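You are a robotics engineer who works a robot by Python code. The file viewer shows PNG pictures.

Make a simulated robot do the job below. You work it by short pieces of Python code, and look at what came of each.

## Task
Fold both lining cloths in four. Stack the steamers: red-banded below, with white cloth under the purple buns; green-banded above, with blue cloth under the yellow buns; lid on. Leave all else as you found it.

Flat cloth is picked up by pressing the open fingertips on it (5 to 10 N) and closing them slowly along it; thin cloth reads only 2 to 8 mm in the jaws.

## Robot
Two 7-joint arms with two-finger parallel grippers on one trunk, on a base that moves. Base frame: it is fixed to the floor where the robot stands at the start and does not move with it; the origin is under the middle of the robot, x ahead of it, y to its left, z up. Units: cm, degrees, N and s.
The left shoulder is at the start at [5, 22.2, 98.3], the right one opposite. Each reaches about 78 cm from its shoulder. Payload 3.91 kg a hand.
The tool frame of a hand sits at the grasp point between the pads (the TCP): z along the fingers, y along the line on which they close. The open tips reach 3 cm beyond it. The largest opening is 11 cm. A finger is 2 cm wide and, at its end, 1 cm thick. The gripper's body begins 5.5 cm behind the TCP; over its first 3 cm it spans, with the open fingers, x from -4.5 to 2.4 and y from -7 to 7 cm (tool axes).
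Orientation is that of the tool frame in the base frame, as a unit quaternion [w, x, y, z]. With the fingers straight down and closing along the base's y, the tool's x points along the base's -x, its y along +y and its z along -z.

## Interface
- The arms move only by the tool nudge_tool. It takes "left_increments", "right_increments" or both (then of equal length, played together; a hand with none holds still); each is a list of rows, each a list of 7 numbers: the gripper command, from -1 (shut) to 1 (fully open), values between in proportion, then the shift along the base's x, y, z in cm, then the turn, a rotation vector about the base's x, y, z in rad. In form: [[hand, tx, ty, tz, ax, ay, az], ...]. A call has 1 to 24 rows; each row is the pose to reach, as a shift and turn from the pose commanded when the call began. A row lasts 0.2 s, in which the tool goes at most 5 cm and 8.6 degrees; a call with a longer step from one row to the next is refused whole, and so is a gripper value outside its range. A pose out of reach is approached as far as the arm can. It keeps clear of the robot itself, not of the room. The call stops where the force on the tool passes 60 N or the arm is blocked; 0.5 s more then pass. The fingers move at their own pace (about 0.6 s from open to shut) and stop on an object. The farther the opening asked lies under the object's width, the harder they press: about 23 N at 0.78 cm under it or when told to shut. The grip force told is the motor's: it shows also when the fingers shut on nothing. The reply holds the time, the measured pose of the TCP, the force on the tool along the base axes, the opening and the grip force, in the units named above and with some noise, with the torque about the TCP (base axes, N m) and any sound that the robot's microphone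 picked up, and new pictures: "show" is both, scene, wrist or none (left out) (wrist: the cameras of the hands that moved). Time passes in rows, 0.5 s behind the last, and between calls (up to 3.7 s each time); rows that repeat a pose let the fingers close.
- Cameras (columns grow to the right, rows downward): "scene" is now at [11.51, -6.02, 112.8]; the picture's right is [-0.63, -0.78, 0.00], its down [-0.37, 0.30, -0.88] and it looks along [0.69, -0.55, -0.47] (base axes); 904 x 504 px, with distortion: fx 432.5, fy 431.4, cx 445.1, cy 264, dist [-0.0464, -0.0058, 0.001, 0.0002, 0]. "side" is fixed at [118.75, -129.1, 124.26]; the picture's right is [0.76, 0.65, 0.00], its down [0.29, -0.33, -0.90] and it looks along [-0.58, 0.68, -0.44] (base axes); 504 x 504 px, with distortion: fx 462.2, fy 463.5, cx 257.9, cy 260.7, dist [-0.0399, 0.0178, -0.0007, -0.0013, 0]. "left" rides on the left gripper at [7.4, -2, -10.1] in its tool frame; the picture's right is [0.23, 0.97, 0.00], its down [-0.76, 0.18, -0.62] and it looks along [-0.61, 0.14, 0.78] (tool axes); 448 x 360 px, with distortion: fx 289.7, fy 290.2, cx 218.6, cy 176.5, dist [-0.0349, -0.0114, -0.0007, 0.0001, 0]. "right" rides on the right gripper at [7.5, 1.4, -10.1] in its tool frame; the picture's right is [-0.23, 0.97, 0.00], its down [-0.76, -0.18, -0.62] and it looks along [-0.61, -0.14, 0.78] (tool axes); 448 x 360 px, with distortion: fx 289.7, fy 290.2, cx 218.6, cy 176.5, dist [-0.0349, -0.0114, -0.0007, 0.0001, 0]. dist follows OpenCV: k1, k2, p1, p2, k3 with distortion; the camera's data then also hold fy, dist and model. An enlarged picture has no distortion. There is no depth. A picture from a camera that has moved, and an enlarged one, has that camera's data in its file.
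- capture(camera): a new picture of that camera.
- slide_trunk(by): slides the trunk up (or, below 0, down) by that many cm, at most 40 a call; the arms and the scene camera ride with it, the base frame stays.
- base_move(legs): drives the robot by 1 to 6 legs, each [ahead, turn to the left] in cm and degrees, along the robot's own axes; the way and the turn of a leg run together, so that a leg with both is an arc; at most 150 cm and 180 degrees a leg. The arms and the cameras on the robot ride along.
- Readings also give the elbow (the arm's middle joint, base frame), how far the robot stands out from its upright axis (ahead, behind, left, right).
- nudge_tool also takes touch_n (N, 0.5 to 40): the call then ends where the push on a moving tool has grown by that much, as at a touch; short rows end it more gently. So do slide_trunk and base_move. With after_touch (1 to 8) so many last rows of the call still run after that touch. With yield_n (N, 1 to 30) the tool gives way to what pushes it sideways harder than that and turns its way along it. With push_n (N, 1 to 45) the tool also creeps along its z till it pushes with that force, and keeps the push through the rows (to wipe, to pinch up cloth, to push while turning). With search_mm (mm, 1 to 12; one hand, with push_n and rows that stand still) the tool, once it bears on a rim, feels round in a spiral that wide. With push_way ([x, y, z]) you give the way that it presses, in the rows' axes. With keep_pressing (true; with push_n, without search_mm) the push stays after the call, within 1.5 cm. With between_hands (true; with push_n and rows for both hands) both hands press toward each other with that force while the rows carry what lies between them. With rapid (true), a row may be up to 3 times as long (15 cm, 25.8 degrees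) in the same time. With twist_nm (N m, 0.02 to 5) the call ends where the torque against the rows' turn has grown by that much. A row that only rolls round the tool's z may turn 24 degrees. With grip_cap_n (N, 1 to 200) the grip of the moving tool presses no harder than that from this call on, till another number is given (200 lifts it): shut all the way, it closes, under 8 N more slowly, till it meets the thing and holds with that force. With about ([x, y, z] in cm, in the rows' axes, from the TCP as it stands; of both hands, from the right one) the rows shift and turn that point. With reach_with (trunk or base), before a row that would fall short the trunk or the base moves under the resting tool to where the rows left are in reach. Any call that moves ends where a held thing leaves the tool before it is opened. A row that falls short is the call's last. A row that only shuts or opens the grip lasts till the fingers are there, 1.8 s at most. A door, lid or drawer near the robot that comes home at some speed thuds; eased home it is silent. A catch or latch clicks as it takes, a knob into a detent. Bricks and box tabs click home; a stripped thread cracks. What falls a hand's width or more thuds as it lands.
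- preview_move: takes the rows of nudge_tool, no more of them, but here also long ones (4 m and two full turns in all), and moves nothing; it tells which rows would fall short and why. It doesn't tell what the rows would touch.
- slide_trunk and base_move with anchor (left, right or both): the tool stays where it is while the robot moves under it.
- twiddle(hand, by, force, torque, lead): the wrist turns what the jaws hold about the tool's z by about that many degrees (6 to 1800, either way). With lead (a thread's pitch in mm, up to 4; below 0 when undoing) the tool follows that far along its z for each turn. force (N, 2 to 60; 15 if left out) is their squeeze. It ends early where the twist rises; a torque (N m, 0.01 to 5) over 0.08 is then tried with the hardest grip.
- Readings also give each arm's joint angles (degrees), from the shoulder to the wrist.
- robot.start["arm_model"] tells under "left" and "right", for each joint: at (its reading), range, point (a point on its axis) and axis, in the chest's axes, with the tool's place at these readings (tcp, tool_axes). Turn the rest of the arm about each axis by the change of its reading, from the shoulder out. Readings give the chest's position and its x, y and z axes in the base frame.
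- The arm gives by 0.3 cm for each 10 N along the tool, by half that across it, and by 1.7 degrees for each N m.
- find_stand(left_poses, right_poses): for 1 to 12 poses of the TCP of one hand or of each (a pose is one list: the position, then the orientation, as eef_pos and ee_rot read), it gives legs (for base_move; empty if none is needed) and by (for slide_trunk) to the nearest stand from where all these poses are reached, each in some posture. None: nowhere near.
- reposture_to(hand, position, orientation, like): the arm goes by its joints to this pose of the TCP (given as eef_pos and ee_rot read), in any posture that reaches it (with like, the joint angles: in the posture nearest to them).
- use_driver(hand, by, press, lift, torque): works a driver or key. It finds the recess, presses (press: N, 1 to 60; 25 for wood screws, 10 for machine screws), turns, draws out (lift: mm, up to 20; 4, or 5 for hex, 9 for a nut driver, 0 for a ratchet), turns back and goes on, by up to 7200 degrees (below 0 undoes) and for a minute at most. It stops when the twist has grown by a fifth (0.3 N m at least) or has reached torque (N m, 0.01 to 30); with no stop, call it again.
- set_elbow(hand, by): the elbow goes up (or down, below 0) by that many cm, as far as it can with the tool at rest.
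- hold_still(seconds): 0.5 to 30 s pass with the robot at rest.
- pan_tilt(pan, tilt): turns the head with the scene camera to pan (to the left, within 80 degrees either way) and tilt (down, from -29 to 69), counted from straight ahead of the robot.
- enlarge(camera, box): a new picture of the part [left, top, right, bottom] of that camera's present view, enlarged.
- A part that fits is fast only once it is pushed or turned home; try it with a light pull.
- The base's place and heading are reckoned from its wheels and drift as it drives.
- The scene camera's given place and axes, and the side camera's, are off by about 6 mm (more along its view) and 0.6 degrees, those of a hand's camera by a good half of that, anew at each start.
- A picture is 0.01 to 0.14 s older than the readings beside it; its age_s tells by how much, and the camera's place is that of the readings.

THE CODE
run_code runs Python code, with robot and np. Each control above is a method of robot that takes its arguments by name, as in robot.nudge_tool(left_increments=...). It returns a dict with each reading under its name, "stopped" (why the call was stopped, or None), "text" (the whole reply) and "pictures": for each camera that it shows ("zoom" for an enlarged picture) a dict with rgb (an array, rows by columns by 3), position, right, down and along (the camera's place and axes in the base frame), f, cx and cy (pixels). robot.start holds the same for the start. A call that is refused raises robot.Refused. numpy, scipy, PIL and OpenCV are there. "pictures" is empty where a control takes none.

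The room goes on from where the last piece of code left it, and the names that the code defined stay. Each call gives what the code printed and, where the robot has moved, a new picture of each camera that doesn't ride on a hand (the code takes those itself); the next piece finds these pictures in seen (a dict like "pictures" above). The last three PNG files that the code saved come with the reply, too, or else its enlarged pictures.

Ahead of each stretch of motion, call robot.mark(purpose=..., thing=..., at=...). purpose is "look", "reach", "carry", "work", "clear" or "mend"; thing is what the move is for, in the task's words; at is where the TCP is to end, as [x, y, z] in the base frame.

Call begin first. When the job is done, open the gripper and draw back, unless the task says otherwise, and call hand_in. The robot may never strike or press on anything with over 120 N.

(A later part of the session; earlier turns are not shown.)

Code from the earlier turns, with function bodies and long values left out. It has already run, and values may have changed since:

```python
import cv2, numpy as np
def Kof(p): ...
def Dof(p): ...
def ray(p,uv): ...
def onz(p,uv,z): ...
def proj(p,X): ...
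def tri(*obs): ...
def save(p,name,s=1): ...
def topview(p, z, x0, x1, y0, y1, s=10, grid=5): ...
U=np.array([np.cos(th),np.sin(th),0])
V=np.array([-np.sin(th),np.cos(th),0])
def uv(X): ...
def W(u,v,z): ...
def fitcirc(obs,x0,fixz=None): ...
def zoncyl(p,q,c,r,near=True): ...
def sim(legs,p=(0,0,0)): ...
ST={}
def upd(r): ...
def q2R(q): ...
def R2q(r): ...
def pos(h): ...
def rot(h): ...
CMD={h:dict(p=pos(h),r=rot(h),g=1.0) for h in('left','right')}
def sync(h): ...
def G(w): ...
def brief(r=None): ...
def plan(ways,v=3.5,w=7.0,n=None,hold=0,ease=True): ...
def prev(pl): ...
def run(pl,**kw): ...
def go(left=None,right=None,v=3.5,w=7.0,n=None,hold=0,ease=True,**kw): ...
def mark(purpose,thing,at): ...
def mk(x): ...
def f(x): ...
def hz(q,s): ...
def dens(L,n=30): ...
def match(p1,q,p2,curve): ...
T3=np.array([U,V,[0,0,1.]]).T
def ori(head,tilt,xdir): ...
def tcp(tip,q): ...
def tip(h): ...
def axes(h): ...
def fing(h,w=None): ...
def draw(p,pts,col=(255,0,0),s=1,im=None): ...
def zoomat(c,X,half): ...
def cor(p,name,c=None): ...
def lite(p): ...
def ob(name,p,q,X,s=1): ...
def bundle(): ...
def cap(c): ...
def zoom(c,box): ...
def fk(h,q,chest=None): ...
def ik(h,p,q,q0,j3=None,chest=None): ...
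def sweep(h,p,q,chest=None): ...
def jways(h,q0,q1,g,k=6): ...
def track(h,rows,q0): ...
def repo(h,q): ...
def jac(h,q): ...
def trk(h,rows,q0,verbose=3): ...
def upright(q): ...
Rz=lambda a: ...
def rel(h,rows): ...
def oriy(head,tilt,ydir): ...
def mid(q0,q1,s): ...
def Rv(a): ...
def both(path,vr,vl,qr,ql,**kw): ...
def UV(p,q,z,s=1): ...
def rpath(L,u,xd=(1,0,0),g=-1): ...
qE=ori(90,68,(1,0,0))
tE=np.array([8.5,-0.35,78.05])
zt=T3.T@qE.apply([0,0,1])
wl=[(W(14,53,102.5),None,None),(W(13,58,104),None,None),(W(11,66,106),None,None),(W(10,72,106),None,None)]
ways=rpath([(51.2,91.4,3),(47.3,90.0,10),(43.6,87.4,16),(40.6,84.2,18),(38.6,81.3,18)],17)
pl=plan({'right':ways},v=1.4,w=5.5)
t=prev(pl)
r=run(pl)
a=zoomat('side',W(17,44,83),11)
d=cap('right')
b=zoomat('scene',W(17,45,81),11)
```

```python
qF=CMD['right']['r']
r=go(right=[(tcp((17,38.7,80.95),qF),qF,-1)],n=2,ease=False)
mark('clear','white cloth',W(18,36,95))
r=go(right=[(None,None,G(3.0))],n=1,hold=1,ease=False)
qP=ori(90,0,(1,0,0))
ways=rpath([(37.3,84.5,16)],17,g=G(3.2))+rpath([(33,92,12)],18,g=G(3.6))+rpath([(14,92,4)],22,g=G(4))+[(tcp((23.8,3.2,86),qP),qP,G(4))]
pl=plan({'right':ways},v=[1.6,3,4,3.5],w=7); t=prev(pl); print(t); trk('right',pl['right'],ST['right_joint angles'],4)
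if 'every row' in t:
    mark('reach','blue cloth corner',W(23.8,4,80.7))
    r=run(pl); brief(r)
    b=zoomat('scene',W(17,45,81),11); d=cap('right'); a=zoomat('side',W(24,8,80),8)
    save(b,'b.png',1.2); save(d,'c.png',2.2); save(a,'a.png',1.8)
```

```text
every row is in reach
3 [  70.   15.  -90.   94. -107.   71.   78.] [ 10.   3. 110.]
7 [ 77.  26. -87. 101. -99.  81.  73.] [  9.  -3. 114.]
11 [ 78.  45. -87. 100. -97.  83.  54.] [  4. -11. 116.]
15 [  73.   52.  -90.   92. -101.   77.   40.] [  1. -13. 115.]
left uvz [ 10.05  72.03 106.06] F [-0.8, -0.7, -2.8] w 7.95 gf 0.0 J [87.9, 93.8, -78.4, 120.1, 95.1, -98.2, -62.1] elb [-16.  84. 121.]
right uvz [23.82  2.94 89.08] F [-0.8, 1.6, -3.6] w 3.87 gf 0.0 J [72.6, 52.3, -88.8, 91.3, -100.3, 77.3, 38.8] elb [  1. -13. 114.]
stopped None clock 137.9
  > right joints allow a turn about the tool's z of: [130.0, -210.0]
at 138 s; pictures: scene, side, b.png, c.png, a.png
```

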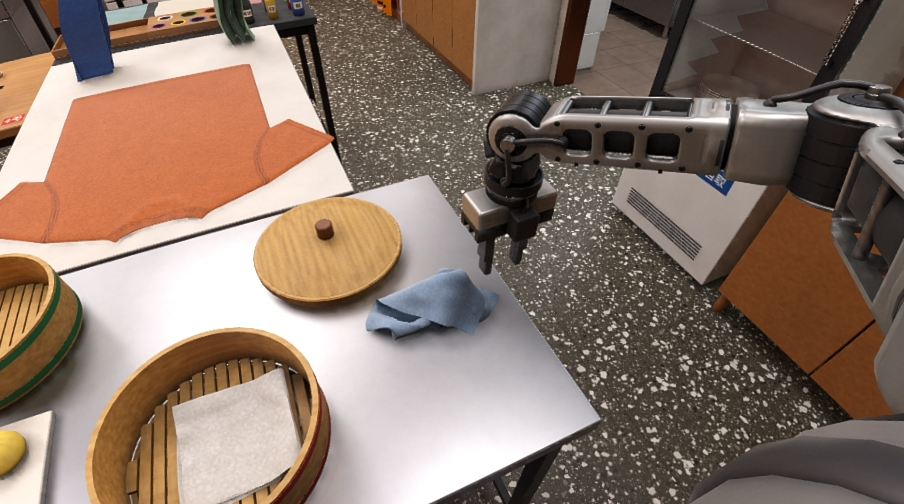

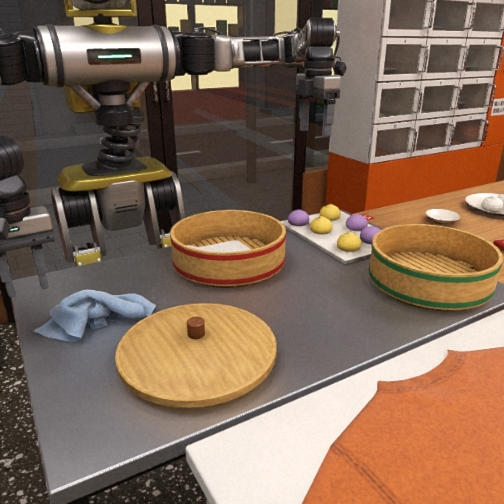

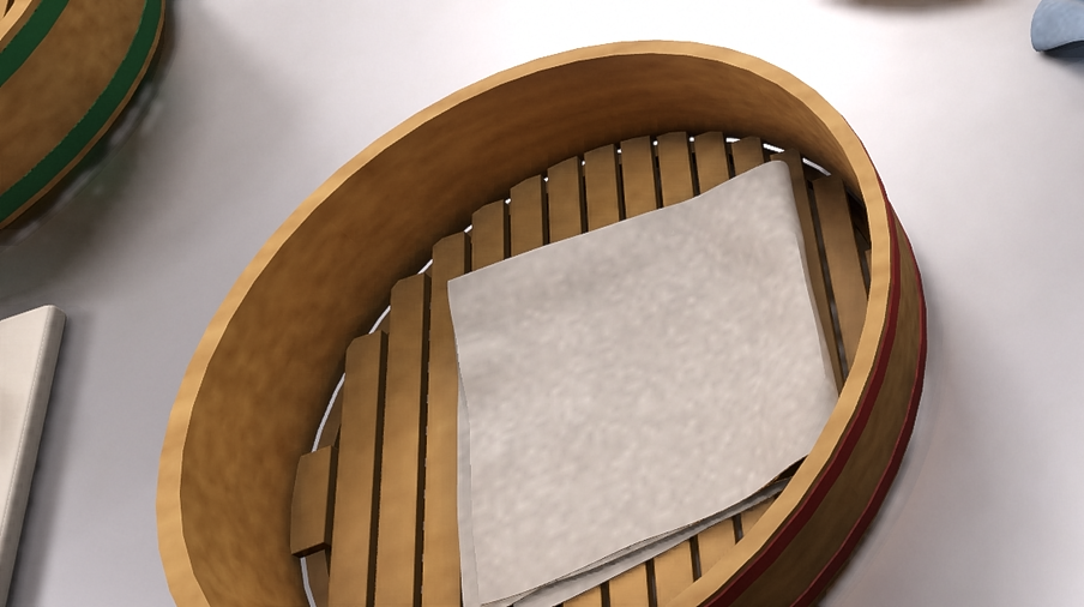

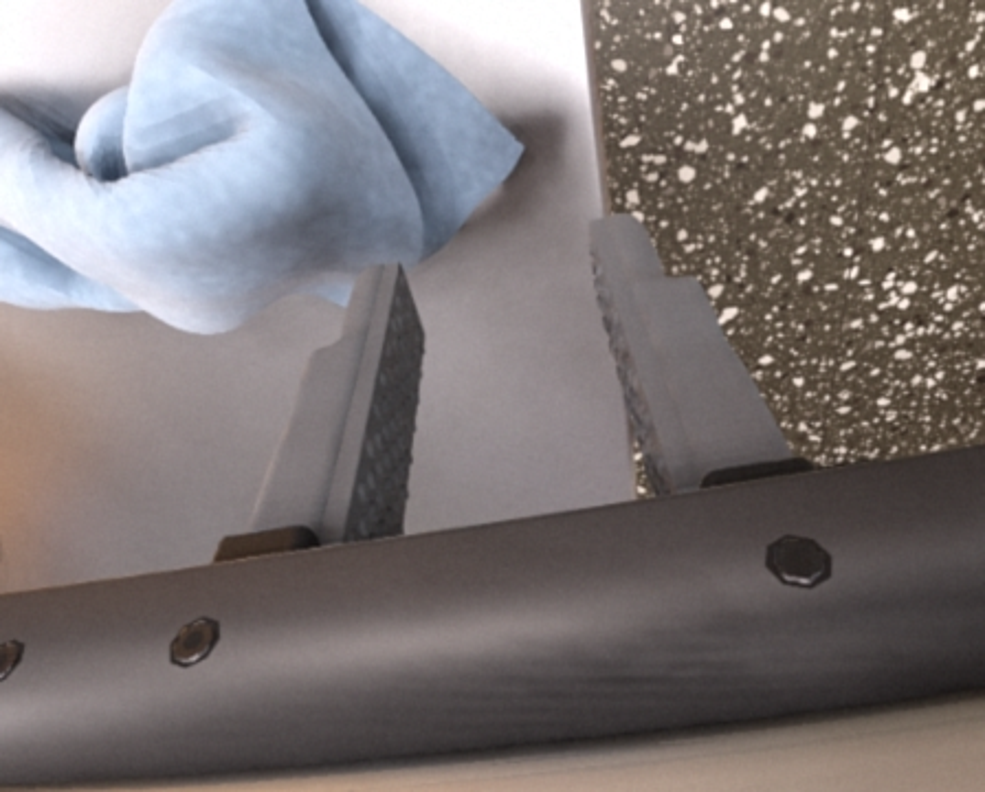

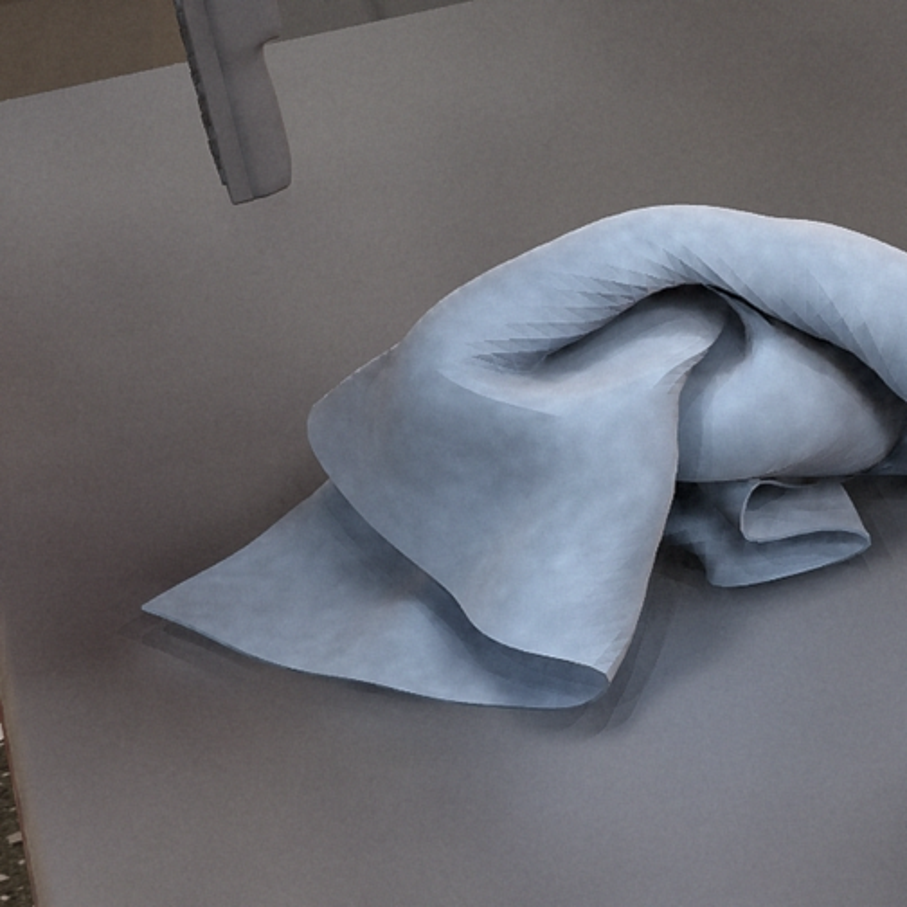

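```python
X,e=tri((a,hz((141,608),1.8)),(d,hz((523,148),2.2))); B3=uv(X); print('corner',B3,e)
up=[hz(q,2.2) for q in[(418,262),(424,230),(412,190),(385,135),(350,80),(322,35),(305,0)]]
for q in[(309,425),(332,482),(400,545),(460,605)]: print('upper edge',match(a,hz(q,1.8),d,up))
print('far edge',[match(a,hz(q,1.8),d,[hz(q,2.2) for q in[(523,148),(470,88),(410,35),(360,0)]]) for q in[(250,655),(380,686)]])
print('near edge',[match(a,hz(q,1.8),d,[hz(q,2.2) for q in[(523,148),(500,185),(470,215),(445,245),(418,262)]]) for q in[(220,562),(300,503)]])
print('table edge',UV(d,(585,50),77.6,2.2),UV(d,(605,210),77.6,2.2))
```

```text
corner [24.12  2.33 78.71] [0.08, 0.08]
upper edge (array([22.83,  5.74, 80.7 ]), 0.0)
upper edge (array([23.12,  5.88, 79.62]), 0.0)
upper edge (array([20.6 ,  6.85, 76.48]), 0.0)
upper edge (array([18.83,  7.74, 73.76]), 0.01)
far edge [(array([26.83,  3.85, 78.84]), 0.0), (array([28.97,  5.62, 78.86]), 0.0)]
near edge [(array([22.57,  3.82, 78.29]), 0.0), (array([21.51,  5.34, 78.44]), 0.0)]
table edge [26.26 -0.14 77.6 ] [20.98 -0.14 77.6 ]
at 138 s; pictures: none, as the robot has not moved
```

```python
def upper(P,t,w):
    q=ori(90,t,(1,0,0)); n=np.array([0,np.cos(np.radians(t)),np.sin(np.radians(t))]); return (tcp(np.array(P)-w/2*n,q),q,G(w))
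mark('reach','blue cloth corner',upper((24.4,4.75,77.7),36,7.5)[0])
pl=plan({'right':[upper((24.3,4.4,83.5),28,7.2),upper((24.4,4.75,79.8),36,7.5)]},v=2,w=7); t=prev(pl); print(t)
r=run(pl); print(r['stopped'],ST['right_contact_force'])
r=go(right=[upper((24.4,4.75,77.1),36,7.5)],n=12,ease=False,touch_n=5); brief(r)
Pup=tip('right')+ST['right_gripper_width']/2*np.array([0,np.cos(np.radians(36)),np.sin(np.radians(36))]); print('pad tip',Pup)
d=cap('right'); a=zoomat('side',W(24,5,79),7); save(d,'c.png',2); save(a,'a.png',1.6)
```

```text
every row is in reach
None [-0.5, 2.3, -0.5]
left uvz [ 10.03  72.03 106.06] F [-0.7, -1.0, -5.0] w 7.95 gf 0.1 J [87.9, 93.8, -78.4, 120.1, 95.1, -98.2, -62.1] elb [-16.  84. 121.]
right uvz [24.49 -0.24 78.31] F [-0.1, 0.6, 2.0] w 7.49 gf 0.4 J [50.8, 47.0, -75.0, 52.8, -61.8, 66.2, -13.9] elb [ -1. -12. 107.]
stopped stopped in row 11 (right hand): the force on the tool changed by as much as was asked; the commanded pose now lies on the row's line, as far along as the tool got clock 142.6
  > right joints allow a turn about the tool's z of: [190.0, -160.0]
  > stopped in row 11 (right hand): the force on the tool changed by as much as was asked; the commanded pose now lies on the row's line, as far along as the tool got
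pad tip [24.49  4.59 78.11]
at 143 s; pictures: scene, side, c.png, a.png
```

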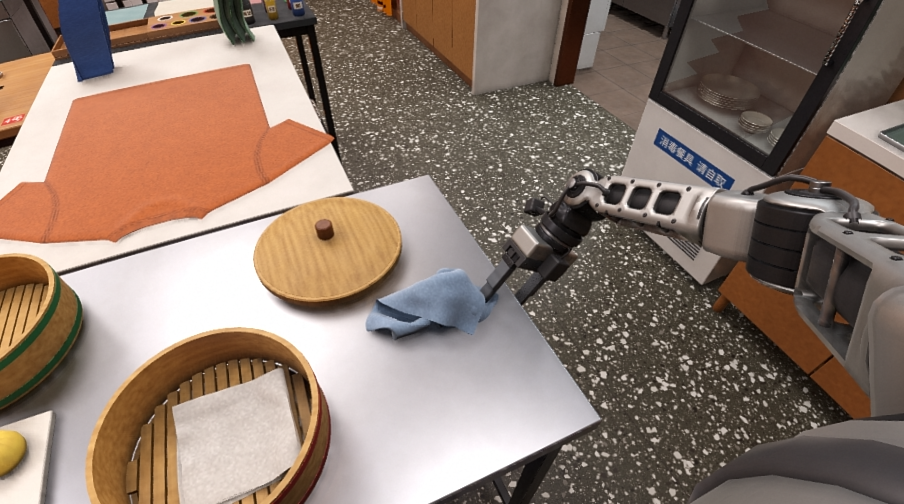

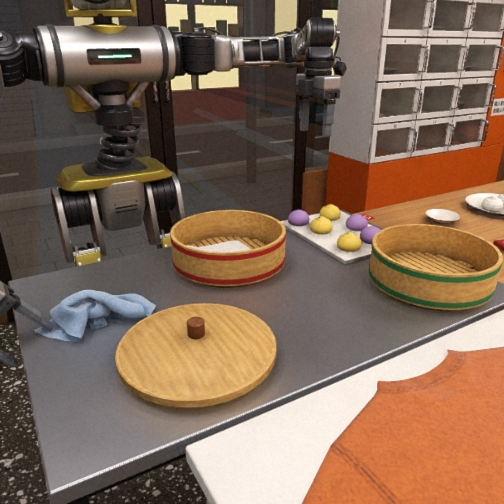

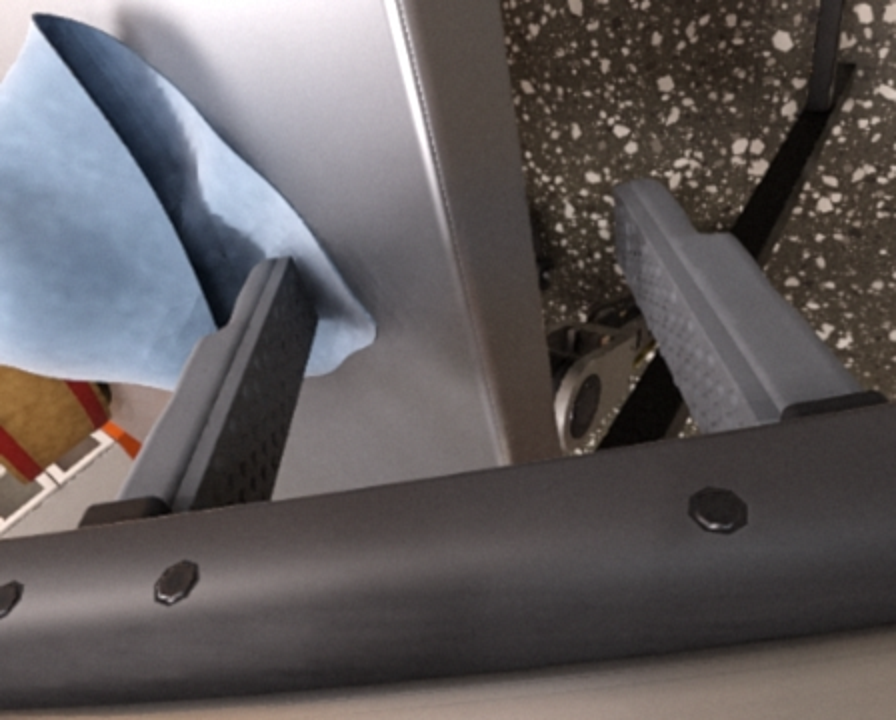

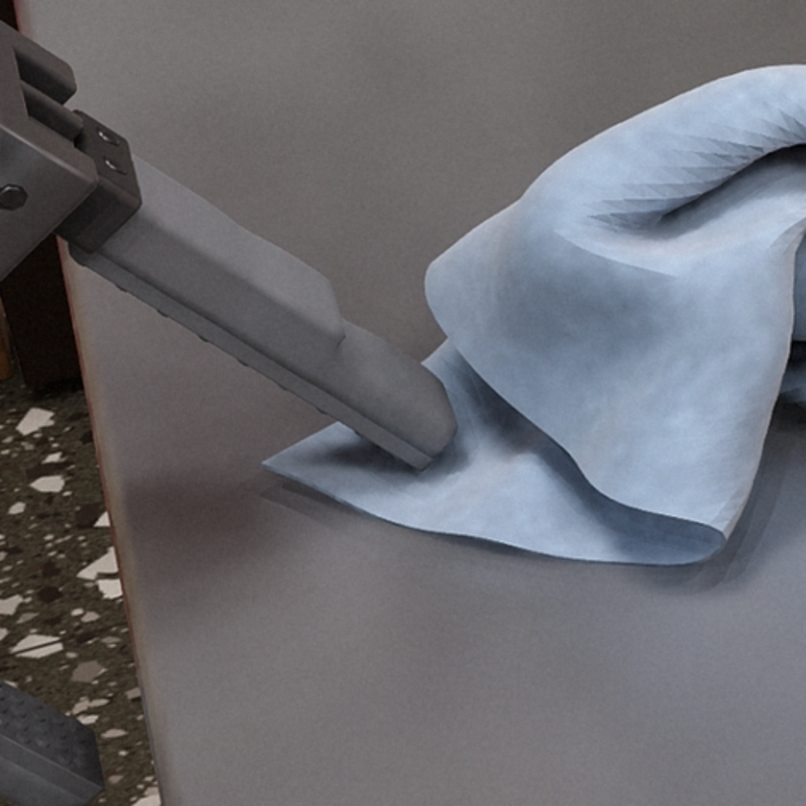

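```python
p0=CMD['right']['p'].copy()
mark('work','blue cloth: slide its corner over the table edge',p0-4.2*V)
r=go(right=[(p0+[0,0,-0.1]-0.3*V,None,None),(p0+[0,0,-0.1]-4.2*V,None,None)],v=0.7); brief(r)
d=cap('right'); a=zoomat('side',W(24,4,79),7); save(d,'c.png',2); save(a,'a.png',1.6)
```

```text
left uvz [ 10.03  72.03 106.06] F [-1.5, 0.1, -2.6] w 7.95 gf 0.0 J [87.9, 93.8, -78.4, 120.1, 95.1, -98.2, -62.1] elb [-16.  84. 121.]
right uvz [24.41 -4.43 78.28] F [-1.7, 1.6, 2.8] w 7.52 gf 1.4 J [51.2, 46.1, -73.5, 42.8, -60.0, 71.8, -21.7] elb [ -1. -11. 107.]
stopped None clock 144.4
  > right joints allow a turn about the tool's z of: [200.0, -150.0]
at 144 s; pictures: scene, side, c.png, a.png
```

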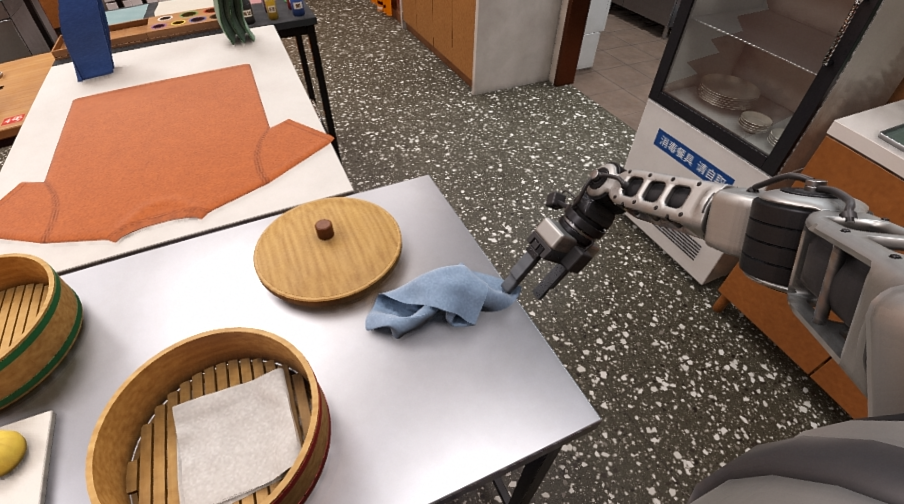

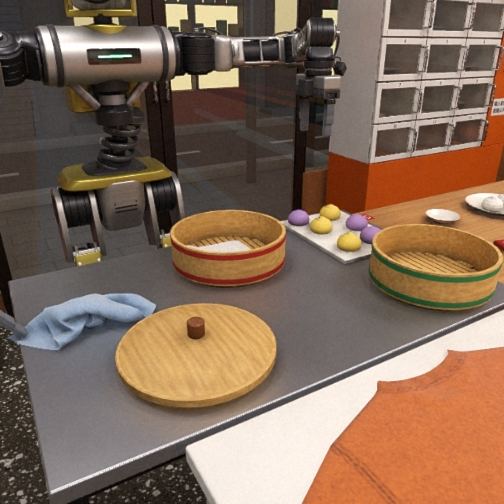

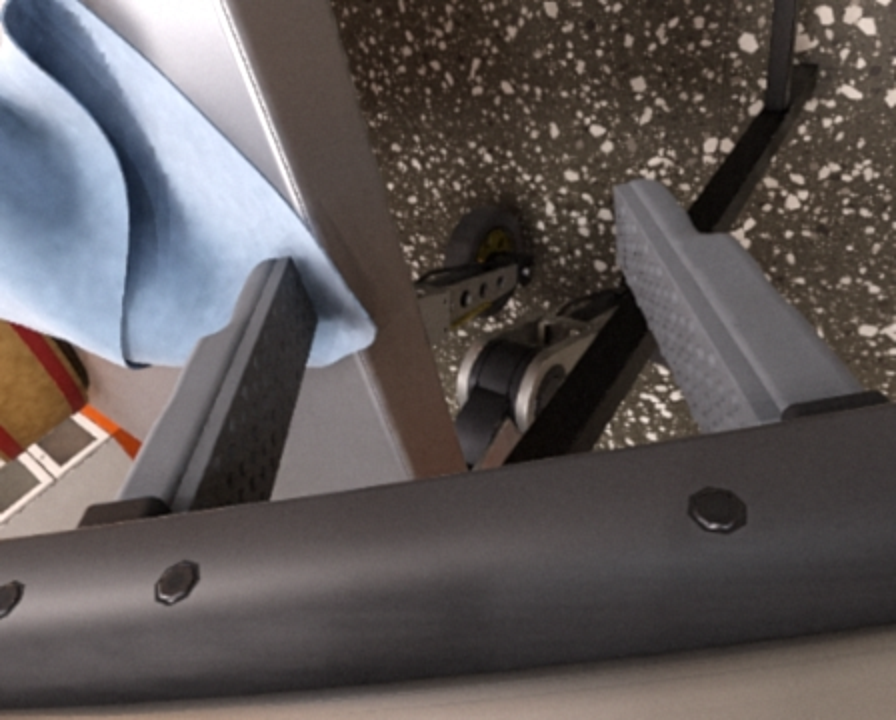

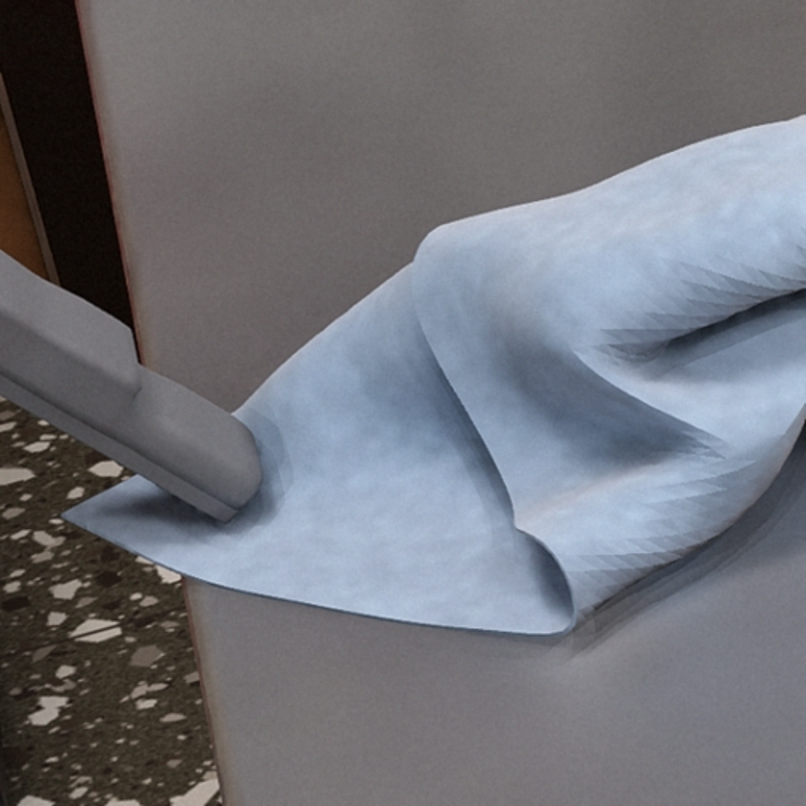

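```python
p0=CMD['right']['p'].copy()
qB=ori(80,52,(1,0,0)); tB=np.array([24.3,-0.2,78.27])
mark('reach','blue cloth corner',tcp(tB,qB))
pl=plan({'right':[(p0-0.35*V,None,None),upper((24.4,0.0,78.9),39,7.2),(tcp(tB+[0,-0.2,0],qB),qB,G(4.2)),(tcp(tB,qB),qB,G(3.6))]},v=[0.4,0.7,1.2,0.5],w=5,ease=False); t=prev(pl); print(len(pl['right']),t)
if 'every row' in t:
    r=run(pl); brief(r); a=zoomat('side',W(24,3,79),6); save(a,'b.png',1.4)
    r=go(right=[(None,None,-1)],n=1,hold=1,ease=False); print(ST['right_gripper_width'],ST['right_gripper_force'],ST['right_contact_force'])
    d=cap('right'); a=zoomat('side',W(24,3,79),6); save(d,'c.png',2); save(a,'a.png',1.4)
```

```text
6 every row is in reach
left uvz [ 10.04  72.02 106.07] F [-2.5, 0.1, -2.3] w 7.95 gf 0.1 J [87.9, 93.8, -78.4, 120.1, 95.1, -98.2, -62.1] elb [-16.  84. 121.]
right uvz [23.8  -2.58 80.07] F [-2.1, -0.7, 0.0] w 3.58 gf 0.0 J [43.0, 49.9, -64.9, 48.0, -47.1, 70.2, -27.6] elb [ -3. -13. 106.]
stopped None clock 146.1
  > right joints allow a turn about the tool's z of: [210.0, -150.0]
0.18 22.7 [-2.0, -3.0, 2.3]
at 147 s; pictures: scene, side, b.png, c.png, a.png
```

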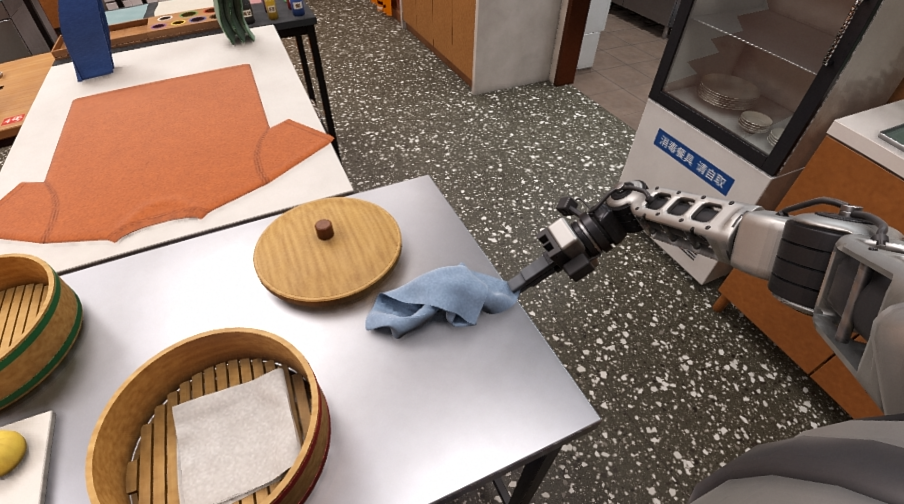

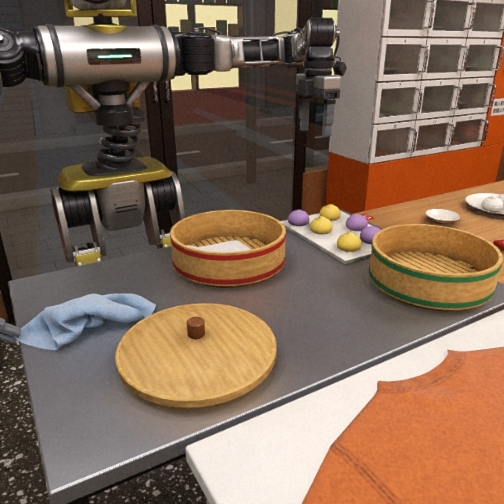

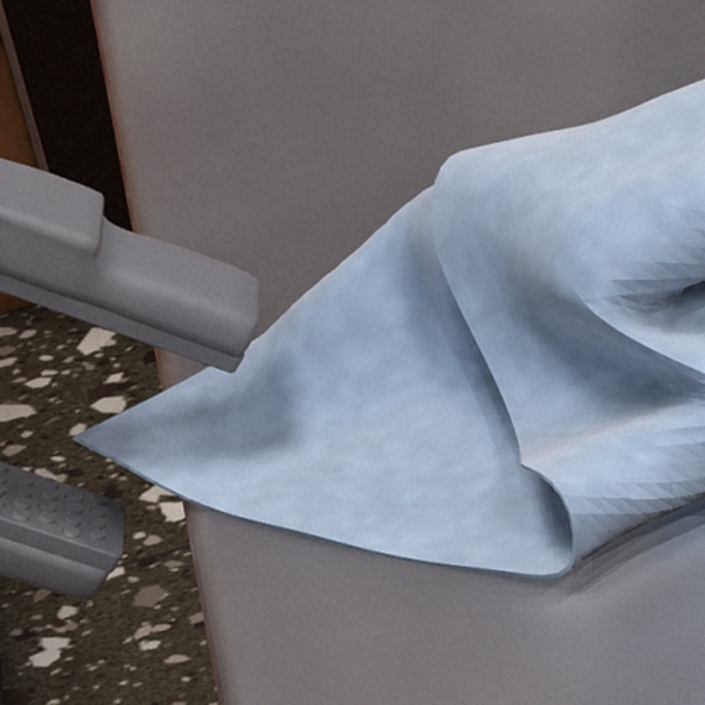

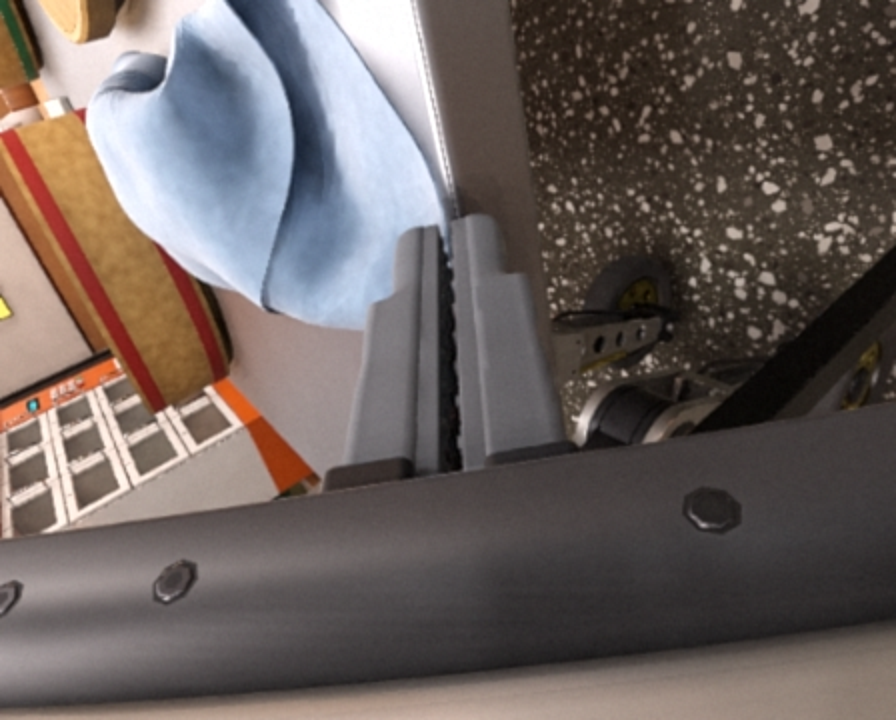

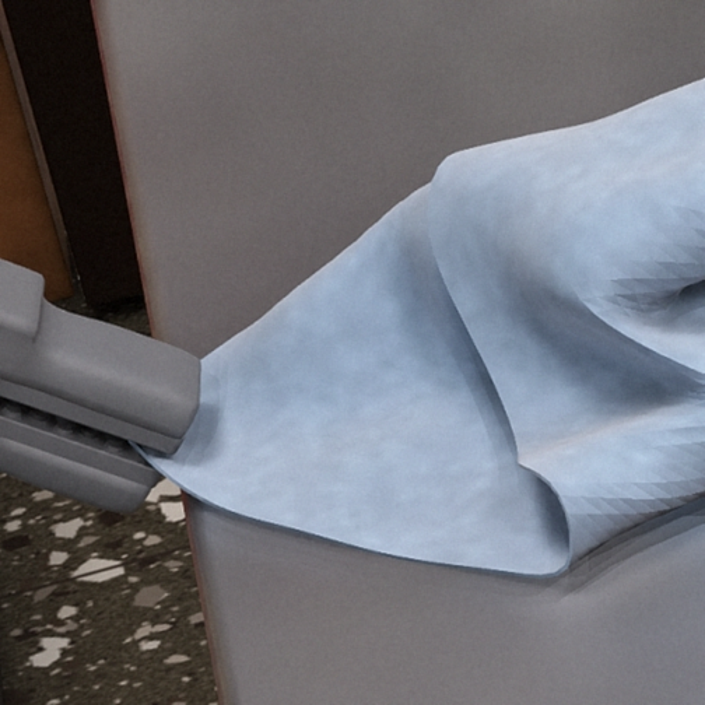

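```python
qv=ori(90,4,(1,0,0)); q0=CMD['right']['r']
def RW(t,q): return (tcp(t,q),q,-1)
WR=[RW((24,0.5,84),mid(q0,qv,.2)),RW((23,5,97),Rz(-15)*mid(q0,qv,.7)),RW((20.5,8,110),Rz(-52)*qv),RW((19,9,121),Rz(-90)*qv)]
qLw=ori(-65,78,(0,0,-1)); pL=CMD['left']['p']; qL=CMD['left']['r']; pLw=tcp((9,29,102),qLw)
WL=[(pL+(pLw-pL)*s,mid(qL,qLw,s),G(8-4*s)) for s in(.08,.35,.7,1)]
pl=plan({'right':WR,'left':WL},v=3.2,w=7.5); t=prev(pl); print(len(pl['right']),t); trk('right',pl['right'],ST['right_joint angles'],4); trk('left',pl['left'],ST['left_joint angles'],4)
if 'every row' in t:
    mark('work','blue cloth: lift it by a corner to unfold it',WR[-1][0])
    r=run(pl); brief(r)
    a=zoomat('side',W(17,11,101),21); b=zoomat('scene',W(17,10,98),14); c=cap('left')
    save(a,'a.png',1.8); save(b,'b.png',1.3); save(c,'c.png',2)
```

```text
19 left hand would fall short: row 13, 14, 15, 16, 17, 18, 19 (row 13: joint 4 at its end (1 is at the shoulder); short by 2.6 cm and 5.0 degrees; another posture of the arm reaches the last pose; with reach_with the robot looks for a place from which the rows are in reach)
3 [ 56.  65. -72.  83. -66.  62.   9.] [ -6. -17. 113.]
7 [ 76.  64. -75. 104. -87.  79.  56.] [ -4. -17. 117.]
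11 [ 91.  55. -73. 107. -85. 100.  97.] [  0. -14. 121.]
15 [103.  48. -71. 102. -78. 112. 129.] [  2. -12. 126.]
18 [109.  45. -71.  97. -74. 117. 146.] [  3. -11. 128.]
3 [ 88.  95. -80. 125. 103. -88. -54.] [-17.  84. 121.]
7 [ 86.  94. -84. 135. 108. -66. -43.] [-16.  84. 121.]
11 [ 79.  87. -91. 144.  95. -35. -26.] [-13.  83. 120.]
15 [ 57.  69. -87. 147.  26. -21.  36.] [ -6.  81. 114.]
18 [ 36.  55. -75. 143.   0. -24.  49.] [ -5.  77. 106.]
at 147 s; pictures: scene, side
```

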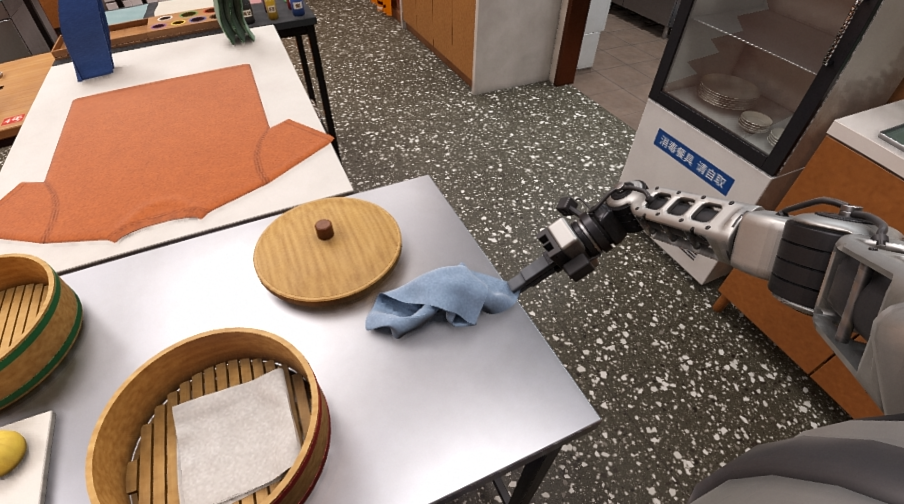

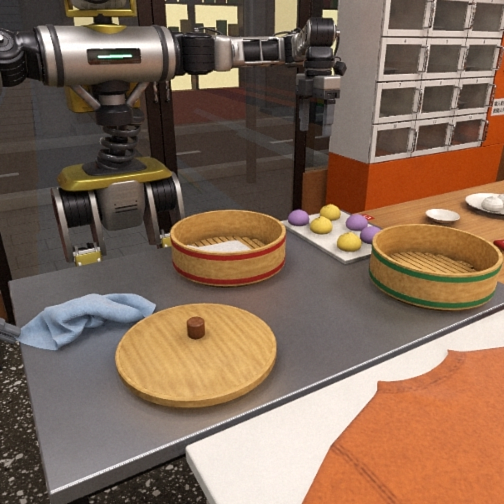

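```python
WR=[RW((24,0.5,84),mid(q0,qv,.2)),RW((23,5,97),mid(q0,qv,.7)),RW((20,8,110),qv),RW((17,9,121),qv)]
qLw=ori(-85,78,(0,0,-1)); pLw=tcp((14,28,103),qLw)
WL=[(pL+(pLw-pL)*s+U*4*np.sin(np.pi*s),mid(qL,qLw,s**1.3),G(8-4*s)) for s in(.08,.35,.7,1)]
pl=plan({'right':WR,'left':WL},v=3.2,w=7.5); t=prev(pl); print(len(pl['right']),t); trk('right',pl['right'],ST['right_joint angles'],4); trk('left',pl['left'],ST['left_joint angles'],4)
if 'every row' in t:
    mark('work','blue cloth: lift it by a corner to unfold it',WR[-1][0])
    r=run(pl); brief(r)
    a=zoomat('side',W(17,11,101),21); b=zoomat('scene',W(17,10,98),14); c=cap('left')
    save(a,'a.png',1.8); save(b,'b.png',1.3); save(c,'c.png',2)
```

```text
17 every row is in reach
3 [ 57.  64. -72.  81. -66.  64.   5.] [ -6. -17. 113.]
7 [ 77.  61. -75.  99. -83.  83.  36.] [ -2. -16. 117.]
11 [ 93.  53. -73. 103. -81. 105.  52.] [  1. -14. 122.]
15 [105.  48. -68.  99. -70. 117.  58.] [  2. -12. 127.]
16 [106.  47. -67.  98. -69. 119.  58.] [  2. -12. 127.]
3 [ 87.  87. -79. 120. 100. -93. -54.] [-12.  83. 121.]
7 [ 85.  77. -80. 119. 107. -78. -46.] [ -7.  82. 120.]
11 [ 76.  68. -80. 122. 113. -51. -44.] [ -3.  80. 118.]
15 [ 58.  54. -78. 122. 119. -21. -55.] [  0.  76. 111.]
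16 [ 55.  52. -77. 122. 120. -19. -58.] [  0.  76. 109.]
left uvz [ 13.83  30.89 103.68] F [0.6, -2.1, -0.3] w 3.97 gf 0.1 J [54.7, 51.9, -76.9, 121.9, 120.2, -18.8, -58.2] elb [  0.  76. 109.]
right uvz [ 16.92   8.76 123.91] F [-0.3, 0.1, -2.0] w 0.18 gf 23.4 J [123.5, 49.8, -90.8, 98.6, -61.4, 107.6, 52.8] elb [ -1. -12. 132.]
stopped None clock 150.7
  > left joints allow a turn about the tool's z of: [120.0, -260.0]
  > right joints allow a turn about the tool's z of: [140.0, -220.0]
at 154 s; pictures: scene, side, a.png, b.png, c.png
```

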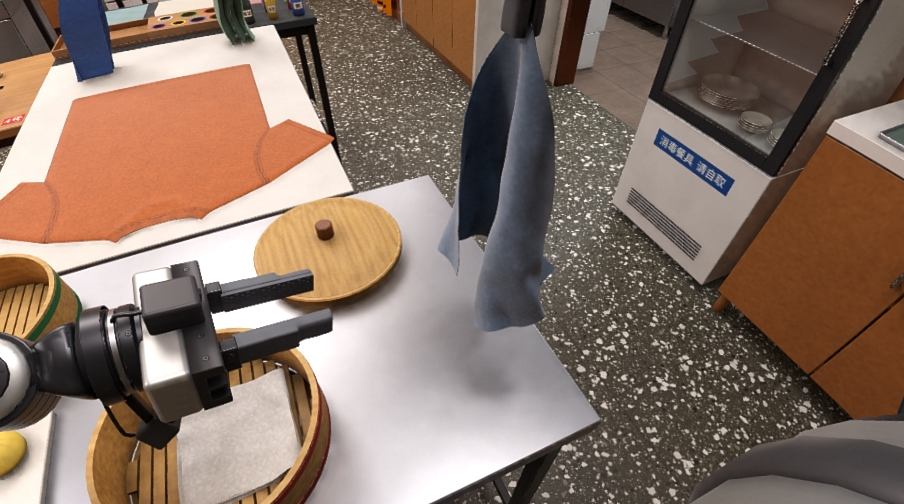

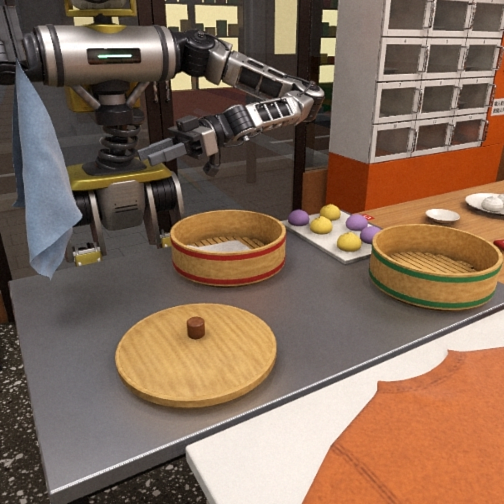

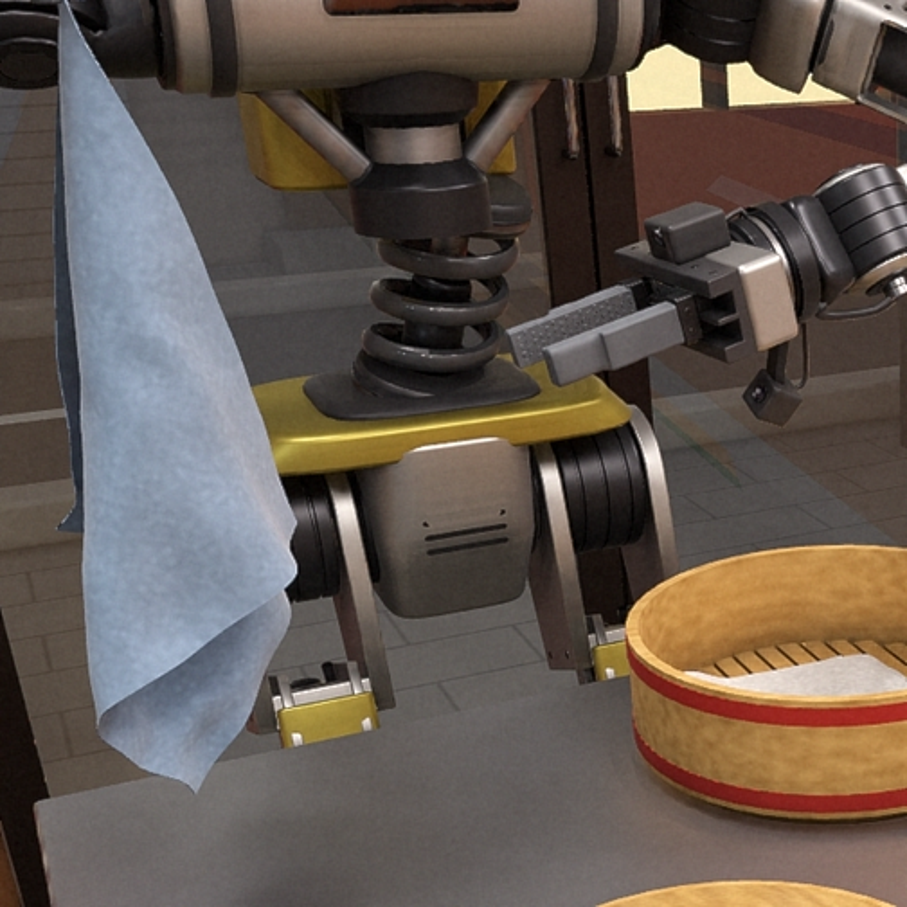

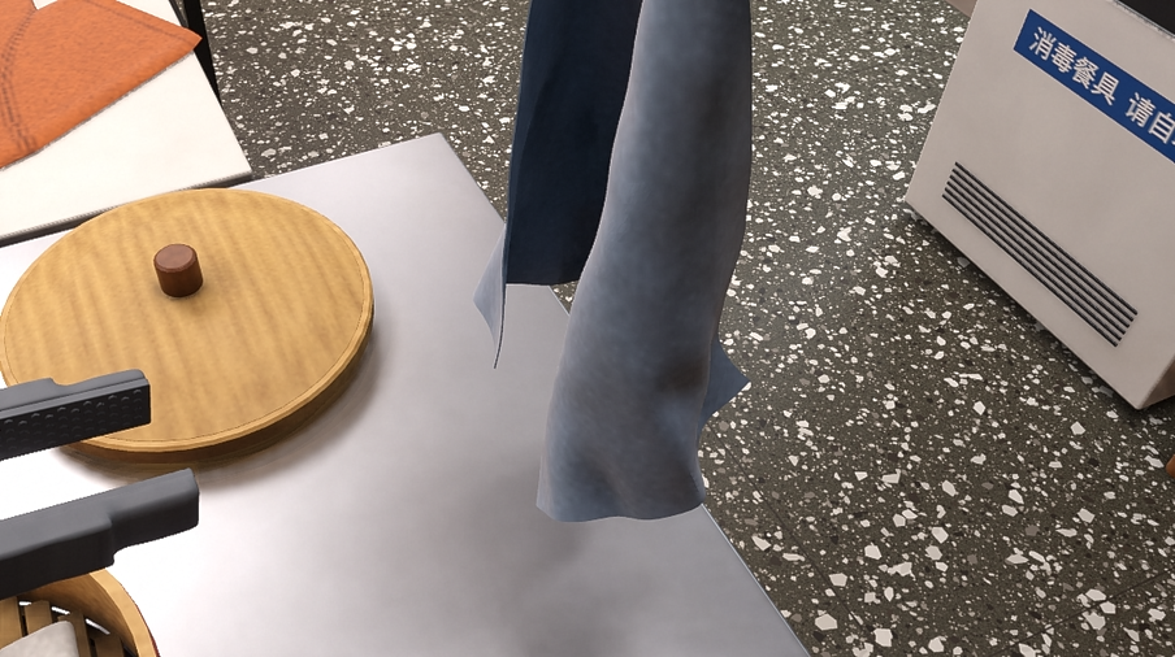

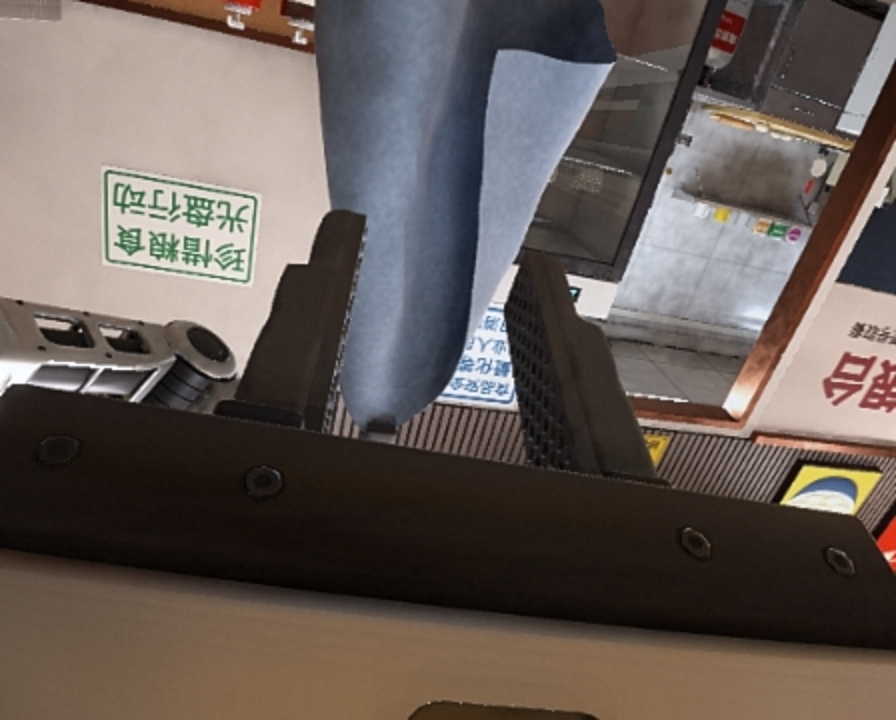

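```python
X,e=tri((b,hz((495,368),1.3)),(c,hz((498,50),2))); Bc=uv(X); print('corner',Bc,e,np.linalg.norm(Bc-tip('right')),proj(a,X)*1.8)
print('hem',[match(c,hz(q,2),b,[hz(q,1.3) for q in[(495,368),(502,320),(506,260),(511,180),(520,90),(528,0)]]) for q in[(490,100),(484,170),(476,260)]])
print('bottom',[match(c,hz(q,2),b,[hz(q,1.3) for q in[(495,368),(493,335),(483,315),(474,301)]]) for q in[(530,52),(570,60),(612,62)]])
X,e=tri((b,hz((474,301),1.3)),(c,hz((615,61),2)),(a,hz((298,572),1.8))); print('fold',uv(X),e)
X,e=tri((b,hz((748,384),1.3)),(a,hz((57,529),1.8))); print('other corner',uv(X),e,np.linalg.norm(uv(X)-tip('right')))
X,e=tri((b,hz((540,507),1.3)),(a,hz((196,793),1.8))); print('lowest?',uv(X),e,np.linalg.norm(uv(X)-tip('right')))
a2=zoomat('side',W(*Bc),7); b2=zoomat('scene',W(*Bc),7); save(a2,'a.png',1.6); save(b2,'b.png',1.2)
```

```text
corner [17.31 14.11 97.21] [0.02, 0.02] 24.26030623589192 [[284.34 524.32]]
hem [(array([17.55, 13.78, 99.27]), 0.01), (array([ 18.24,  13.25, 102.45]), 0.01), (array([ 19.21,  12.53, 107.23]), 0.01)]
bottom [(array([18.91, 13.44, 96.91]), 0.01), (array([21.  , 13.05, 96.77]), 0.0), (array([22.86, 12.81, 96.17]), 0.33)]
fold [22.66 13.29 96.4 ] [0.56, 0.4, 0.34]
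other corner [12.04  4.57 97.15] [0.04, 0.04] 24.65239609520214
lowest? [17.88  9.23 84.  ] [1.72, 1.72] 36.93403938751375
at 157 s; pictures: a.png, b.png
```

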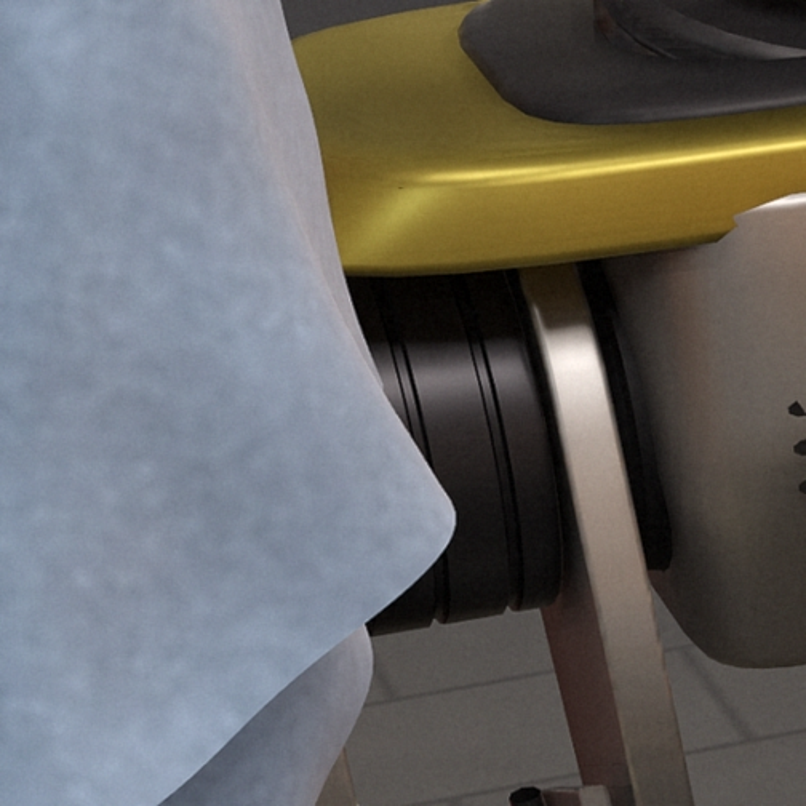

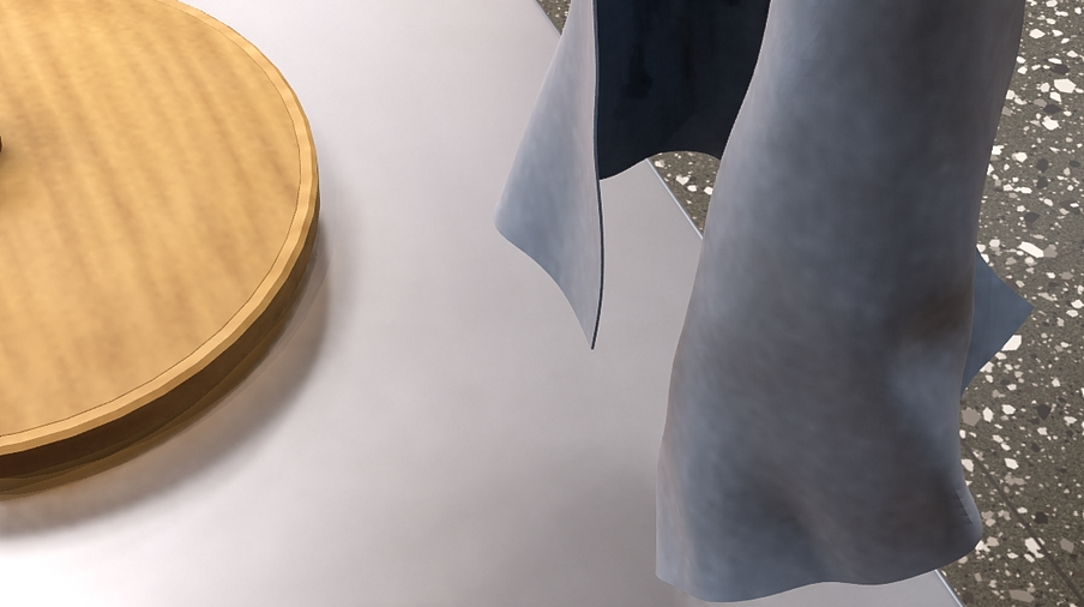

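```python
qD=ori(-46,80,(0,0,-1)); tD=np.array([19.05,13.35,98.2]); zt=T3.T@qD.apply([0,0,1])
pl=plan({'left':[(tcp(tD-8.5*zt+[0.5,0.8,0],qD),qD,G(3.8)),(tcp(tD-4.2*zt,qD),qD,G(3.6))]},v=2.5,w=7); t=prev(pl); print(t); trk('left',pl['left'],ST['left_joint angles'],4)
if 'every row' in t:
    mark('reach','blue cloth: second corner',tcp(tD,qD))
    r=run(pl); brief(r)
    b=zoomat('scene',W(*Bc),7); c=cap('left'); save(b,'b.png',1.2); save(c,'c.png',2)
```

```text
every row is in reach
3 [  83.   34. -122.  133.  143.   45.  -71.] [  9.  69. 116.]
7 [  74.   13. -116.  121.  155.   69.  -77.] [ 11.  58. 111.]
8 [  74.   12. -115.  119.  156.   68.  -77.] [ 11.  57. 111.]
left uvz [14.2  18.43 99.5 ] F [0.4, 0.4, 1.1] w 3.58 gf 0.0 J [78.3, 9.5, -118.7, 118.7, 157.3, 69.9, -72.0] elb [ 12.  56. 114.]
right uvz [ 16.9    8.79 123.91] F [-0.8, 0.0, -2.3] w 0.18 gf 22.9 J [123.5, 49.7, -90.6, 98.6, -61.4, 107.7, 52.8] elb [ -1. -12. 132.]
stopped None clock 159.8
  > left joints allow a turn about the tool's z of: [120.0, -320.0]
at 160 s; pictures: scene, side, b.png, c.png
```

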